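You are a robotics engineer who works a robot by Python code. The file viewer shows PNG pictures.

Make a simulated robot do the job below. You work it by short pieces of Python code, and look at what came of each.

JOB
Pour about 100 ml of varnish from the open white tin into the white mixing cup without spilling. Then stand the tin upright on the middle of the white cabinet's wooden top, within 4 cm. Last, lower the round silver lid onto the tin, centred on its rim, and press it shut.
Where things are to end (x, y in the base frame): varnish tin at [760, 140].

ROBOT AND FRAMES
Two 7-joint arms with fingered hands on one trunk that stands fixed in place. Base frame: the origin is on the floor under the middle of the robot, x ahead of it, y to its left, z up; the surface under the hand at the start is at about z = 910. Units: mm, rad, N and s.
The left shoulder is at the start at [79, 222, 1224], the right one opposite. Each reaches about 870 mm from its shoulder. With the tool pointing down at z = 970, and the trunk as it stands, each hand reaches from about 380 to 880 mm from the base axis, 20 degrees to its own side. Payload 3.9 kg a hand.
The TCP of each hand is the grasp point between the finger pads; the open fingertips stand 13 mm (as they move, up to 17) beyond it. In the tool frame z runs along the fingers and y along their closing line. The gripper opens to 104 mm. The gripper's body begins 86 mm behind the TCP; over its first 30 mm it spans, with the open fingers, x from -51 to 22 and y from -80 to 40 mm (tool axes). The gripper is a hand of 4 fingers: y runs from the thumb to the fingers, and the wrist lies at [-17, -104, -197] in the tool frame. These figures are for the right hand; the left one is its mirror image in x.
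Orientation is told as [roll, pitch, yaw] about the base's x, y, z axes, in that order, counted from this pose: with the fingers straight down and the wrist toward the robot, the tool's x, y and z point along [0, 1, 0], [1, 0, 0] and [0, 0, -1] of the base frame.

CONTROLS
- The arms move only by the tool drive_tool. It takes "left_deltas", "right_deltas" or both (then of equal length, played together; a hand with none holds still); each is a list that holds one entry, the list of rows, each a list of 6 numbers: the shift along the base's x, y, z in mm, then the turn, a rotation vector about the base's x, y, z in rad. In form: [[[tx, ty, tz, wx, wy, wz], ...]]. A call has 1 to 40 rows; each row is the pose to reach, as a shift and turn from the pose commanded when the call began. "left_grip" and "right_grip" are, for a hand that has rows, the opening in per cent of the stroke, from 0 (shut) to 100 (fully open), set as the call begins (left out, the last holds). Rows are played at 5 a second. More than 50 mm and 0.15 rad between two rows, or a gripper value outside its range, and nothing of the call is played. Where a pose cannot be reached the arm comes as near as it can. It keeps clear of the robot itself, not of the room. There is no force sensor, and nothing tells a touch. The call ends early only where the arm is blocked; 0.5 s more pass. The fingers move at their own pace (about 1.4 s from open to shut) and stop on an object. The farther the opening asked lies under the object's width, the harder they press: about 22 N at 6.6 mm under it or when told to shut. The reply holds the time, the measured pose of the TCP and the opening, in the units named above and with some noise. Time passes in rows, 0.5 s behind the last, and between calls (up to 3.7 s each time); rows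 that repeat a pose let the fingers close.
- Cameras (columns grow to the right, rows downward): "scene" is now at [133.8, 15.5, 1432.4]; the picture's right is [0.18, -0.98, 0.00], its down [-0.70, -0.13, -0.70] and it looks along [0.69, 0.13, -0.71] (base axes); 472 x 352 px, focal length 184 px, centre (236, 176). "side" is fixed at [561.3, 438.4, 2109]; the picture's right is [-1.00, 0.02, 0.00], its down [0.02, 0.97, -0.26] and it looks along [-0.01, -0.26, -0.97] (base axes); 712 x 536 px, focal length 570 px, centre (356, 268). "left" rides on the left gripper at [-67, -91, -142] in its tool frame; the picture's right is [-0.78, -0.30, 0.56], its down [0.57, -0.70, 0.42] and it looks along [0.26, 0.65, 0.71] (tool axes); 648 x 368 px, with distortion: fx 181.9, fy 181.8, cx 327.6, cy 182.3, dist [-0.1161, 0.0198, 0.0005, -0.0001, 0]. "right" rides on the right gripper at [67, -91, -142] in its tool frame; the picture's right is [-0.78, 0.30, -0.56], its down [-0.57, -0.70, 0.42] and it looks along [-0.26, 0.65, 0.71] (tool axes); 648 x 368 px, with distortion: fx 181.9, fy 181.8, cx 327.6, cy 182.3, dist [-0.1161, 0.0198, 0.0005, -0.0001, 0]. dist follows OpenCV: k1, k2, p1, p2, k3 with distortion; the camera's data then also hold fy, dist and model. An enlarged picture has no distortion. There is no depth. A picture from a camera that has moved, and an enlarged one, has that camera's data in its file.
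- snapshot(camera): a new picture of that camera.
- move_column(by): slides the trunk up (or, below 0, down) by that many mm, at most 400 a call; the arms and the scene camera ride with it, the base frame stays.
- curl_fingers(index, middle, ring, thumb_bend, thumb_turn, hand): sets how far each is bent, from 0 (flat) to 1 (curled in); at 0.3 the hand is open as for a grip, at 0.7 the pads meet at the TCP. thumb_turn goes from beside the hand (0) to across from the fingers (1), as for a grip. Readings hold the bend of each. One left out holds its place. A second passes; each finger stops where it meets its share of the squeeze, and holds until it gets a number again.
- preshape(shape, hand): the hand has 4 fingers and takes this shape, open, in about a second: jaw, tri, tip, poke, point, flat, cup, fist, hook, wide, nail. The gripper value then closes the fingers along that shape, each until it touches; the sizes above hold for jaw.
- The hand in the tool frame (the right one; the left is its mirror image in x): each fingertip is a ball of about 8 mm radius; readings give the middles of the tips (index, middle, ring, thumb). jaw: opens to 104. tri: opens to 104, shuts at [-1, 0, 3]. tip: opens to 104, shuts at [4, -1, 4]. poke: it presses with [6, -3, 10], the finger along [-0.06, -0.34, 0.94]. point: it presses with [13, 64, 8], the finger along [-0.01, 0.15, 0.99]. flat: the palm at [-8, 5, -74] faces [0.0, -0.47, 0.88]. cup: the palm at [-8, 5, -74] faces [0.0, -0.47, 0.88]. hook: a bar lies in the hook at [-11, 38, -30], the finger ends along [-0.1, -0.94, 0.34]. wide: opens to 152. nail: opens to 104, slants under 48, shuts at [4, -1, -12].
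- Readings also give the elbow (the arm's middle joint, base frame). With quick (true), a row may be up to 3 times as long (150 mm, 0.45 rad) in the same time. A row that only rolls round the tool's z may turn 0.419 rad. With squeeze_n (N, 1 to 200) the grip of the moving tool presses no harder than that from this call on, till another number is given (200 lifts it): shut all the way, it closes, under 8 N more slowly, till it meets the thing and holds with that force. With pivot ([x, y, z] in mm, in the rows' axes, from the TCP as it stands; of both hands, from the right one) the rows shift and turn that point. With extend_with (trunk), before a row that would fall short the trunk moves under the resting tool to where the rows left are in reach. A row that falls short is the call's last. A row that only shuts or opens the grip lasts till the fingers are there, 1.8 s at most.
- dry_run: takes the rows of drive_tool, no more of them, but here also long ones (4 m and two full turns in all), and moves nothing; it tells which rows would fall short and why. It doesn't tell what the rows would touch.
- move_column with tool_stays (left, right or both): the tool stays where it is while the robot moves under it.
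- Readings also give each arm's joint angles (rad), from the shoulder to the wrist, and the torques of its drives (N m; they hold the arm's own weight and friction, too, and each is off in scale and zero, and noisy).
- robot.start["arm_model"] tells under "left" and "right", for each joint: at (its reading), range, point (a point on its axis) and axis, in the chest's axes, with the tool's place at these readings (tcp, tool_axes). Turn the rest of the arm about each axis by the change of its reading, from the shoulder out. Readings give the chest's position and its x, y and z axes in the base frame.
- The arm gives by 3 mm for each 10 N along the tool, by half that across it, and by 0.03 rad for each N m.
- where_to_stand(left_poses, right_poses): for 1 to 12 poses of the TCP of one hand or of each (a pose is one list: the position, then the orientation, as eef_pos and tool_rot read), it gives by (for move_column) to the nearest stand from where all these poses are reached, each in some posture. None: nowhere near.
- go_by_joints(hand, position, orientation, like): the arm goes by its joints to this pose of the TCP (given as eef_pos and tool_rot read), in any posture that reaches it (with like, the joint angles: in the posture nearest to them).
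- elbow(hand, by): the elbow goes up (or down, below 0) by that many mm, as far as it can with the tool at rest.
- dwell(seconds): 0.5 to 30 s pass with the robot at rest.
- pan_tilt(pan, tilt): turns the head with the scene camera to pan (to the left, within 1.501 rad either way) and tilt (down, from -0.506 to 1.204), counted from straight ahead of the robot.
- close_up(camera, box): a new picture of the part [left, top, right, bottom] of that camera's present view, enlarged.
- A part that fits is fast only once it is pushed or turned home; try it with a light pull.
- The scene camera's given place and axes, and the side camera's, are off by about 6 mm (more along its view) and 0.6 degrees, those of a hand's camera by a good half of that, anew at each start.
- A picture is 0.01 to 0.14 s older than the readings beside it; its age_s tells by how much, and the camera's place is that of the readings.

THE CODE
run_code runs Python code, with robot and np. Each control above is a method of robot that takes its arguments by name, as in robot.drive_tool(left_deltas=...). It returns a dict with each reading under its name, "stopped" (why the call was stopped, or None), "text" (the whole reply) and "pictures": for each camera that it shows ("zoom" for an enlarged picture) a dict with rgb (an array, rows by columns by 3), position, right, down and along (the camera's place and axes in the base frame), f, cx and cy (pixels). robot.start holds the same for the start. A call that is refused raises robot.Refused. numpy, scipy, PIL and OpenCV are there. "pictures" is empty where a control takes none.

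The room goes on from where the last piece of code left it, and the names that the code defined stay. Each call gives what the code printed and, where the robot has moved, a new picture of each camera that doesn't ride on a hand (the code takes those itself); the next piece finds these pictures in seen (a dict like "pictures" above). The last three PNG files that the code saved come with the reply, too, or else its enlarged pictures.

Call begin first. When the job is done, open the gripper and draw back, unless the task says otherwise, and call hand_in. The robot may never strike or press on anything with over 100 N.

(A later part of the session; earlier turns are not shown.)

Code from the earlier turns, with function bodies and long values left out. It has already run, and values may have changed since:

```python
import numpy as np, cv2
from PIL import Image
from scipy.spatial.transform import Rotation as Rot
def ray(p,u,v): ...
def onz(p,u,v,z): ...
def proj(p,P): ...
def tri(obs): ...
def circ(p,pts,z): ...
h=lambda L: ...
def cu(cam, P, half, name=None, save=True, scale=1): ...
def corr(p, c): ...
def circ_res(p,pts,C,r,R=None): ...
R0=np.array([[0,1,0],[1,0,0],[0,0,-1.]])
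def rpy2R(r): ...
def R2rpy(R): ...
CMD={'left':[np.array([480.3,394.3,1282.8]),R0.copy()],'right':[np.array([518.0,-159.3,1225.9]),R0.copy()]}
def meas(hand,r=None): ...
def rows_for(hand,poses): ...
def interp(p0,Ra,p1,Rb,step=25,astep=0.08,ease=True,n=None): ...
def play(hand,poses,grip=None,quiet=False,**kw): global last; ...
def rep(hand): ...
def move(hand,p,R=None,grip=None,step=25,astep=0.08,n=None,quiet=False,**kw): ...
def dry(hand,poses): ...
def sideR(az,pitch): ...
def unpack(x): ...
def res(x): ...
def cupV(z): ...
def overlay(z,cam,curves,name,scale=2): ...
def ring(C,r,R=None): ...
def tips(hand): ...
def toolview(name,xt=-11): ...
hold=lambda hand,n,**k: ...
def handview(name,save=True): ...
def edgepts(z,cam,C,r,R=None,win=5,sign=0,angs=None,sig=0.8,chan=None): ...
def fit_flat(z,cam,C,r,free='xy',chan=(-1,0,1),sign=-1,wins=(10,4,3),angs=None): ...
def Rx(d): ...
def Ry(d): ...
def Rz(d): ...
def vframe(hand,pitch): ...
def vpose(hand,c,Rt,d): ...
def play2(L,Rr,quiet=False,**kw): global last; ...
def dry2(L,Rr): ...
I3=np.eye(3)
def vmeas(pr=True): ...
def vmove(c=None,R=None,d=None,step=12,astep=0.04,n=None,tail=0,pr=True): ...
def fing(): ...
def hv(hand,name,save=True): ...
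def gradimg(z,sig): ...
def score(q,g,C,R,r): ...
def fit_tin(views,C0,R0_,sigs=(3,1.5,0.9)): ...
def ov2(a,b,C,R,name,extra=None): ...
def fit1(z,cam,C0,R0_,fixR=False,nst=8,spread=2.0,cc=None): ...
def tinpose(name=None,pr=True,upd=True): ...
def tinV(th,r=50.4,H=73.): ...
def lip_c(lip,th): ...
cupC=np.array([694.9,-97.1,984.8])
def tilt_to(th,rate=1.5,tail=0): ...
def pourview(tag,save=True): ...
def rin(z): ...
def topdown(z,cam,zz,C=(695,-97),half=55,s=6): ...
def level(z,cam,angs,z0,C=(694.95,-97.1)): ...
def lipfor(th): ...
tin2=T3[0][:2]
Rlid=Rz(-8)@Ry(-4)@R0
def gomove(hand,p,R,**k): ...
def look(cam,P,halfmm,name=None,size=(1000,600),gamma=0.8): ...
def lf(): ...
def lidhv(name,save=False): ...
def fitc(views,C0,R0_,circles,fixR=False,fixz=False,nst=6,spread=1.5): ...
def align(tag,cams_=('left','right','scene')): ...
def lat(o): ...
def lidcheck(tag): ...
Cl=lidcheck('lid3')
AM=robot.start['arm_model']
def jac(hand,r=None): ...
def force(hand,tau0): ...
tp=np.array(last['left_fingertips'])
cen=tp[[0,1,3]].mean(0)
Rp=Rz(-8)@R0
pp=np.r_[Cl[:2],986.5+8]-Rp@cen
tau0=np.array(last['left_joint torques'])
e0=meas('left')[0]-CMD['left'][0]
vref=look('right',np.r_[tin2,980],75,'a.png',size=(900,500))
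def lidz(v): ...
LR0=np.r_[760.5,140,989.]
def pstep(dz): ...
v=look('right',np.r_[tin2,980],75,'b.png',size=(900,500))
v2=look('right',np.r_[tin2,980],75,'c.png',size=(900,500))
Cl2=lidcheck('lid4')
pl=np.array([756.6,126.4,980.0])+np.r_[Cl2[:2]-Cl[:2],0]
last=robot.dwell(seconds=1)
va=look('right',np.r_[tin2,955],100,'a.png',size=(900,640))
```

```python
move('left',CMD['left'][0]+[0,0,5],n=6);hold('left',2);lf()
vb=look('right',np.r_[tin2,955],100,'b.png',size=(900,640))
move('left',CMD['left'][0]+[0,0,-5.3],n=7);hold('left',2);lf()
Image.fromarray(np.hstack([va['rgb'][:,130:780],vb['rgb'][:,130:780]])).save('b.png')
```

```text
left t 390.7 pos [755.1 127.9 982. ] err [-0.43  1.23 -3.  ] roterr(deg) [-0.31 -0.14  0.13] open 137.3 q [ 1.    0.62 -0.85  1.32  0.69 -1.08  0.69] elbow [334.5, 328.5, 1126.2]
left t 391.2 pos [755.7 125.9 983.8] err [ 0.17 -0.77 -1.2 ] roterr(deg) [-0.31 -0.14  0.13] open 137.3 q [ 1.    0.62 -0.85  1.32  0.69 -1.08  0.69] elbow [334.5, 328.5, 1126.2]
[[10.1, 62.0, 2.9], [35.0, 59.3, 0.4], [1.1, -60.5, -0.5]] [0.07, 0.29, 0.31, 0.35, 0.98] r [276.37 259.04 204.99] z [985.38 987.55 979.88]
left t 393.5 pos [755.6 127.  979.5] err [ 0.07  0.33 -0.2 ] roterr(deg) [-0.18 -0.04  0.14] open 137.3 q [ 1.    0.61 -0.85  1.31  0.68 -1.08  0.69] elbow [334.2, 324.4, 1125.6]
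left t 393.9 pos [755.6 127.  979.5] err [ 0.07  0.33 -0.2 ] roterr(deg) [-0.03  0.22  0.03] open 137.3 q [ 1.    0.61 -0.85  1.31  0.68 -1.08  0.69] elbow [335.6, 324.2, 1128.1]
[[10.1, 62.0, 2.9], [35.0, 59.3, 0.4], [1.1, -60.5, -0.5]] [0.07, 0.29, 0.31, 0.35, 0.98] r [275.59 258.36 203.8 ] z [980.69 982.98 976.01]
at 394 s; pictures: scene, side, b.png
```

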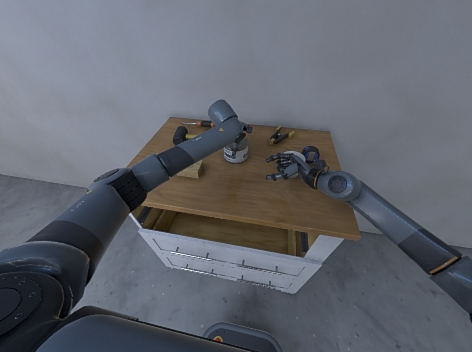

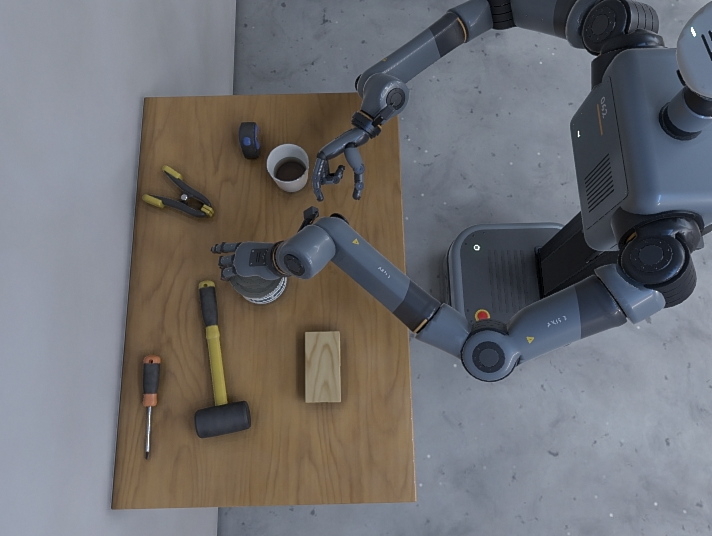

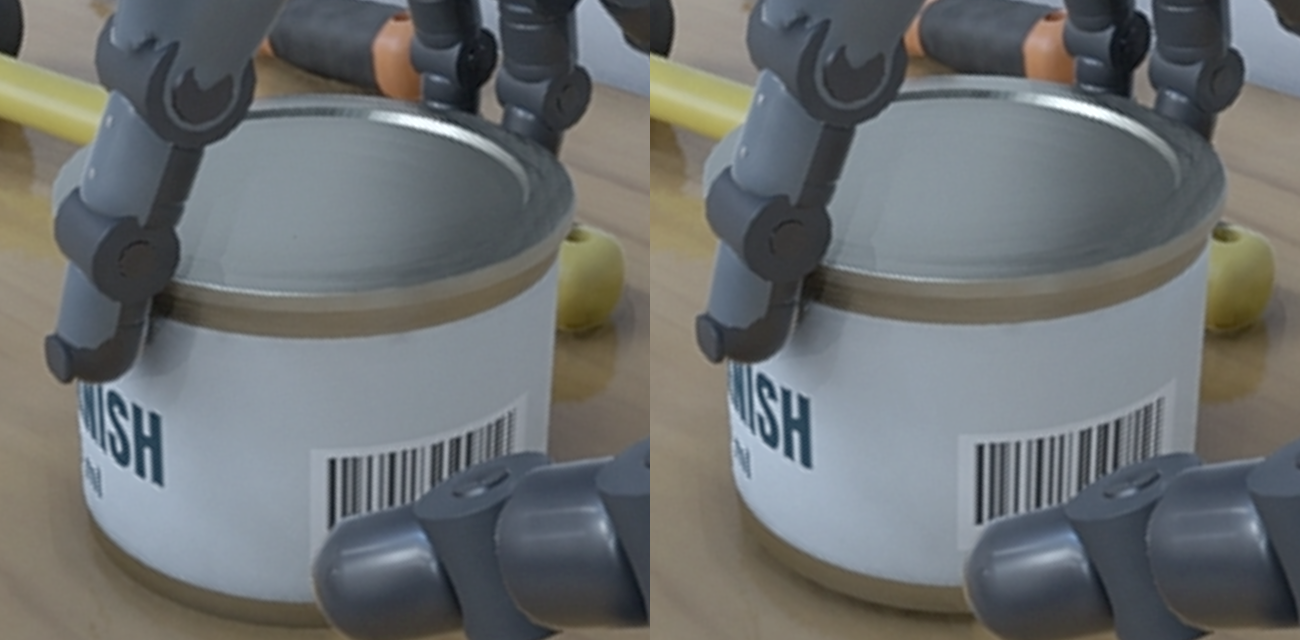

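```python
last=robot.curl_fingers(middle=0.25,ring=0.26,thumb_bend=0.22,hand='left')
last=robot.curl_fingers(middle=0.17,ring=0.19,thumb_bend=0.08,hand='left')
move('left',CMD['left'][0]+[0,0,70],step=10)
gomove('left',[500,420,1230],R0)
gomove('right',[570,-40,1120],Rx(65)@R0)
gomove('right',[520,-300,1200],R0)
last=robot.preshape(shape='jaw',hand='left');last=robot.preshape(shape='jaw',hand='right')
hold('left',4,grip=100,squeeze_n=200,quiet=True);hold('right',4,grip=100,quiet=True)
print(last['left_opening'],last['right_opening'])
Cl3=lidcheck('lid5')
zs=cu('side',cupC-[0,0,25],48,'side_cup6',save=False)
print(fit_flat(zs,'side',cupC,44.9,'xy',wins=(5,3)));level(zs,'side',np.arange(-140,-10,3),938)
z=robot.close_up(camera='side',box=[205,120,415,310])['pictures']['zoom'];Image.fromarray(z['rgb']).resize((1246,938),Image.LANCZOS).save('a.png')
now=robot.snapshot(camera='side')['pictures']['side']['rgb']
Image.fromarray(np.hstack([robot.start['pictures']['side']['rgb'][70:530,100:430],now[70:530,100:430]])).resize((1320,920),Image.LANCZOS).save('b.png')
v=look('scene',[690,20,940],210,'c.png',size=(1100,620),gamma=0.9)
```

```text
left t 398.9 pos [ 755.1  126.9 1048.7] err [-0.43  0.23 -1.  ] roterr(deg) [-0.07 -0.12  0.09] open 148.5 q [ 1.09  0.66 -0.81  1.36  0.76 -1.19  0.67] elbow [343.4, 330.3, 1155.7]
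left t 404.5 pos [ 499.6  420.1 1230.5] err [-0.4  0.1  0.5] roterr(deg) [ 0.11 -0.06  0.  ] open 149.6 q [ 0.21  1.44  0.41  2.04  1.42 -1.6   0.47] elbow [125.7, 510.8, 1213.2]
right t 406.3 pos [ 570.2  -38.9 1119.8] err [ 0.2  1.1 -0.2] roterr(deg) [-0.14  0.23  0.23] open 57.6 q [ 0.59  1.09 -0.57  1.84 -1.5   0.51 -2.28] elbow [218.0, -456.6, 1136.6]
right t 411.0 pos [ 520.8 -299.3 1199.9] err [ 0.8  0.7 -0.1] roterr(deg) [ 0.06 -0.23 -0.11] open 57.6 q [ 0.82  1.75 -0.42  1.87 -1.54  1.28 -2.65] elbow [138.4, -498.7, 1308.3]
93.9 102.1
lid [757.94 139.01 989.  ] tin (open) [758.12 138.55] foot now [758.3  138.05 910.5 ] foot before [758.39 137.82 910.5 ]
(array([694.89, -97.12, 984.8 ]), np.float64(44.9), 0.2433798516356273, 72)
side level 939.1  V 100.9  res 0.25 n 44
at 419 s; pictures: scene, side, a.png, b.png, c.png
```

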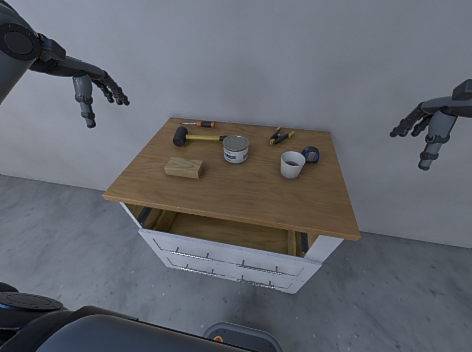

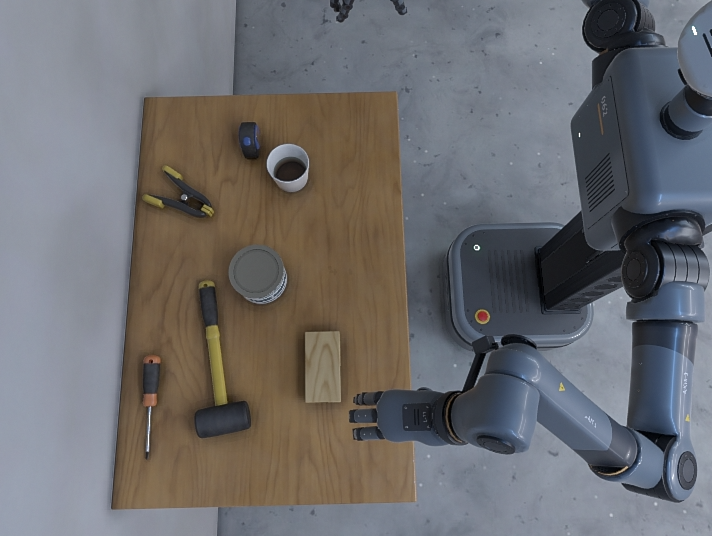

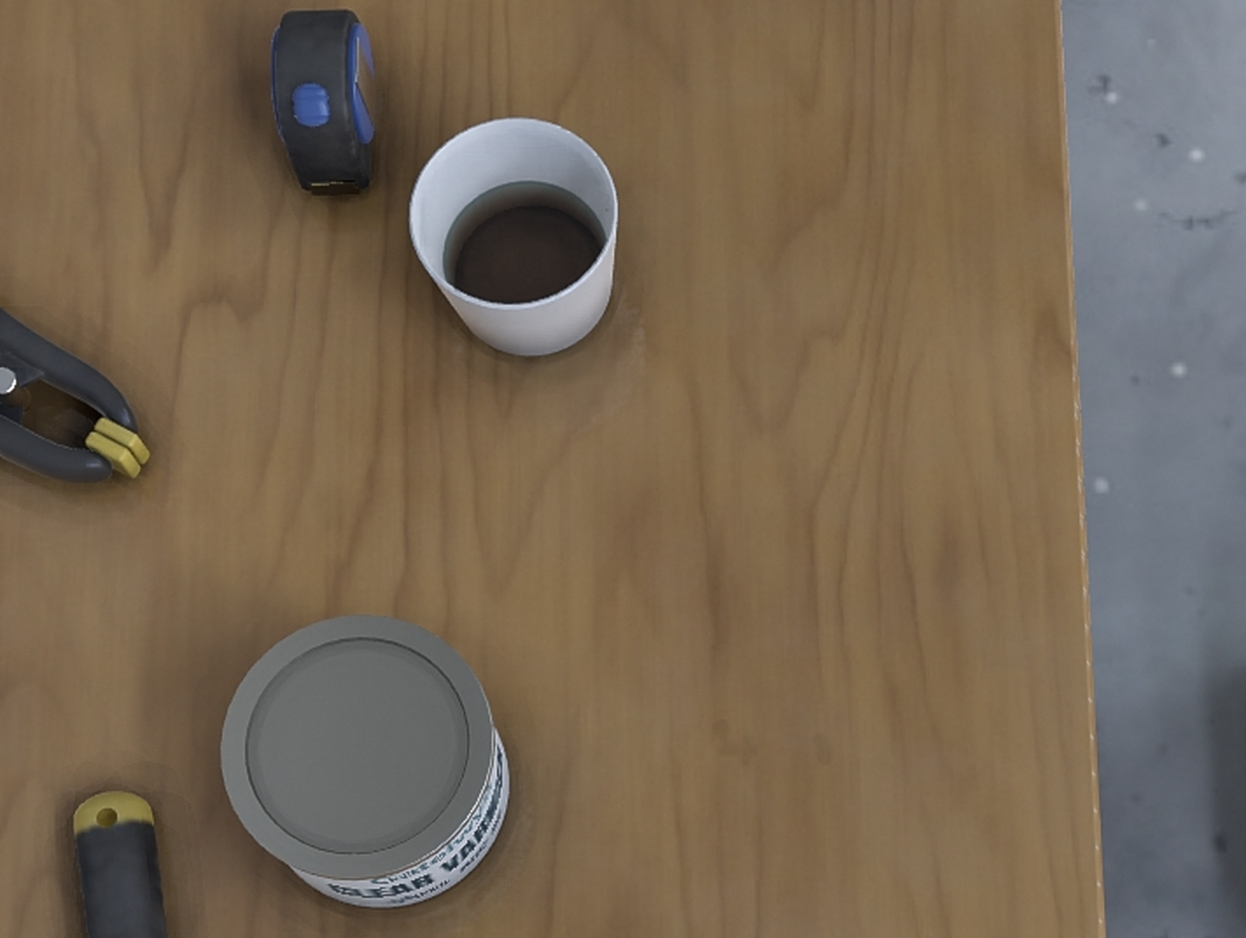

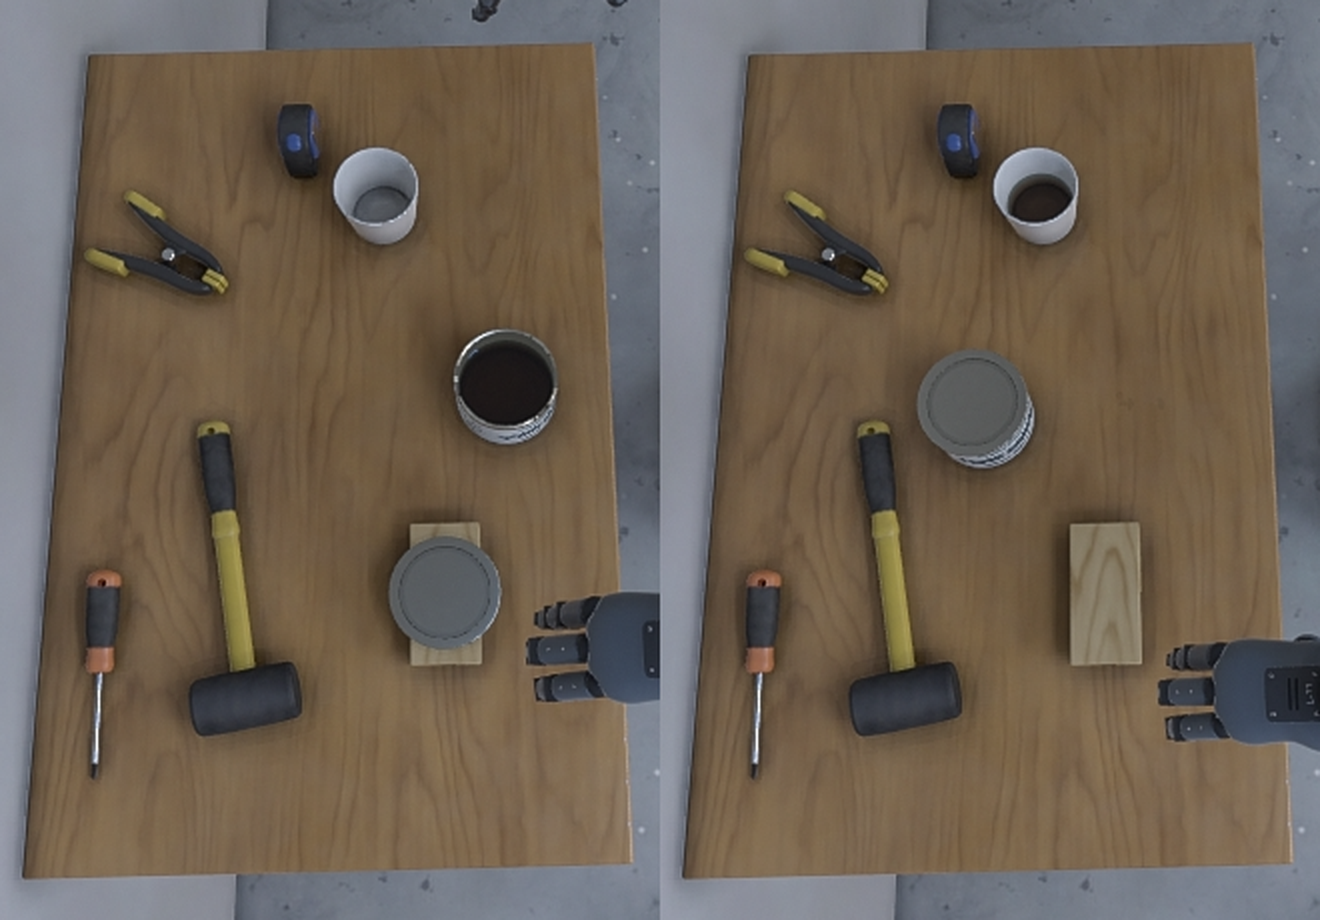

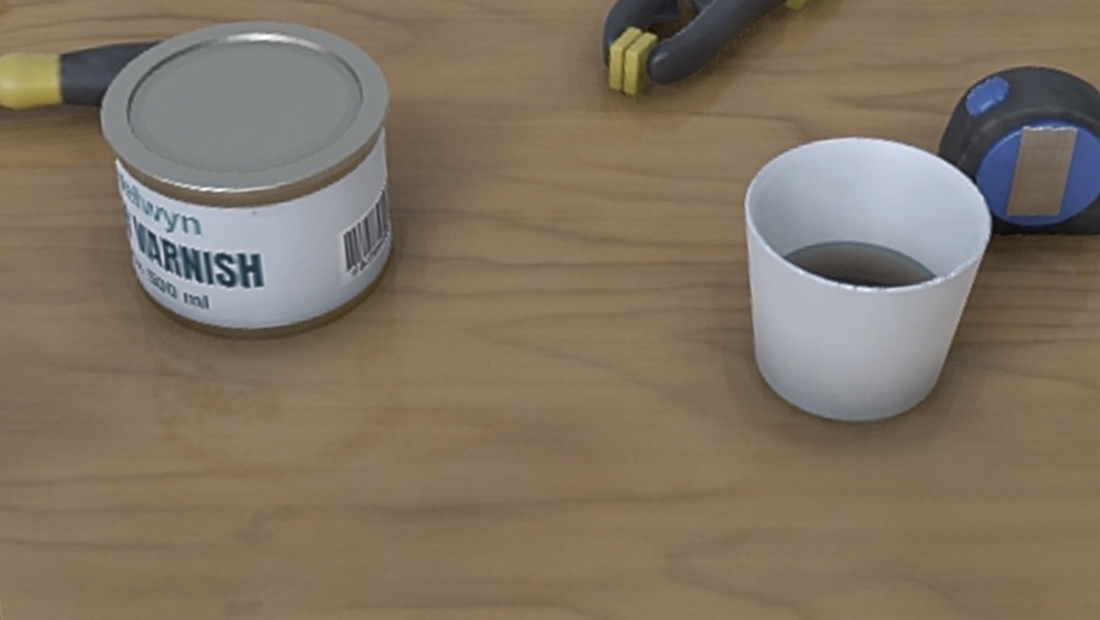

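Request:
hand_in()

```text
Handed in.
```

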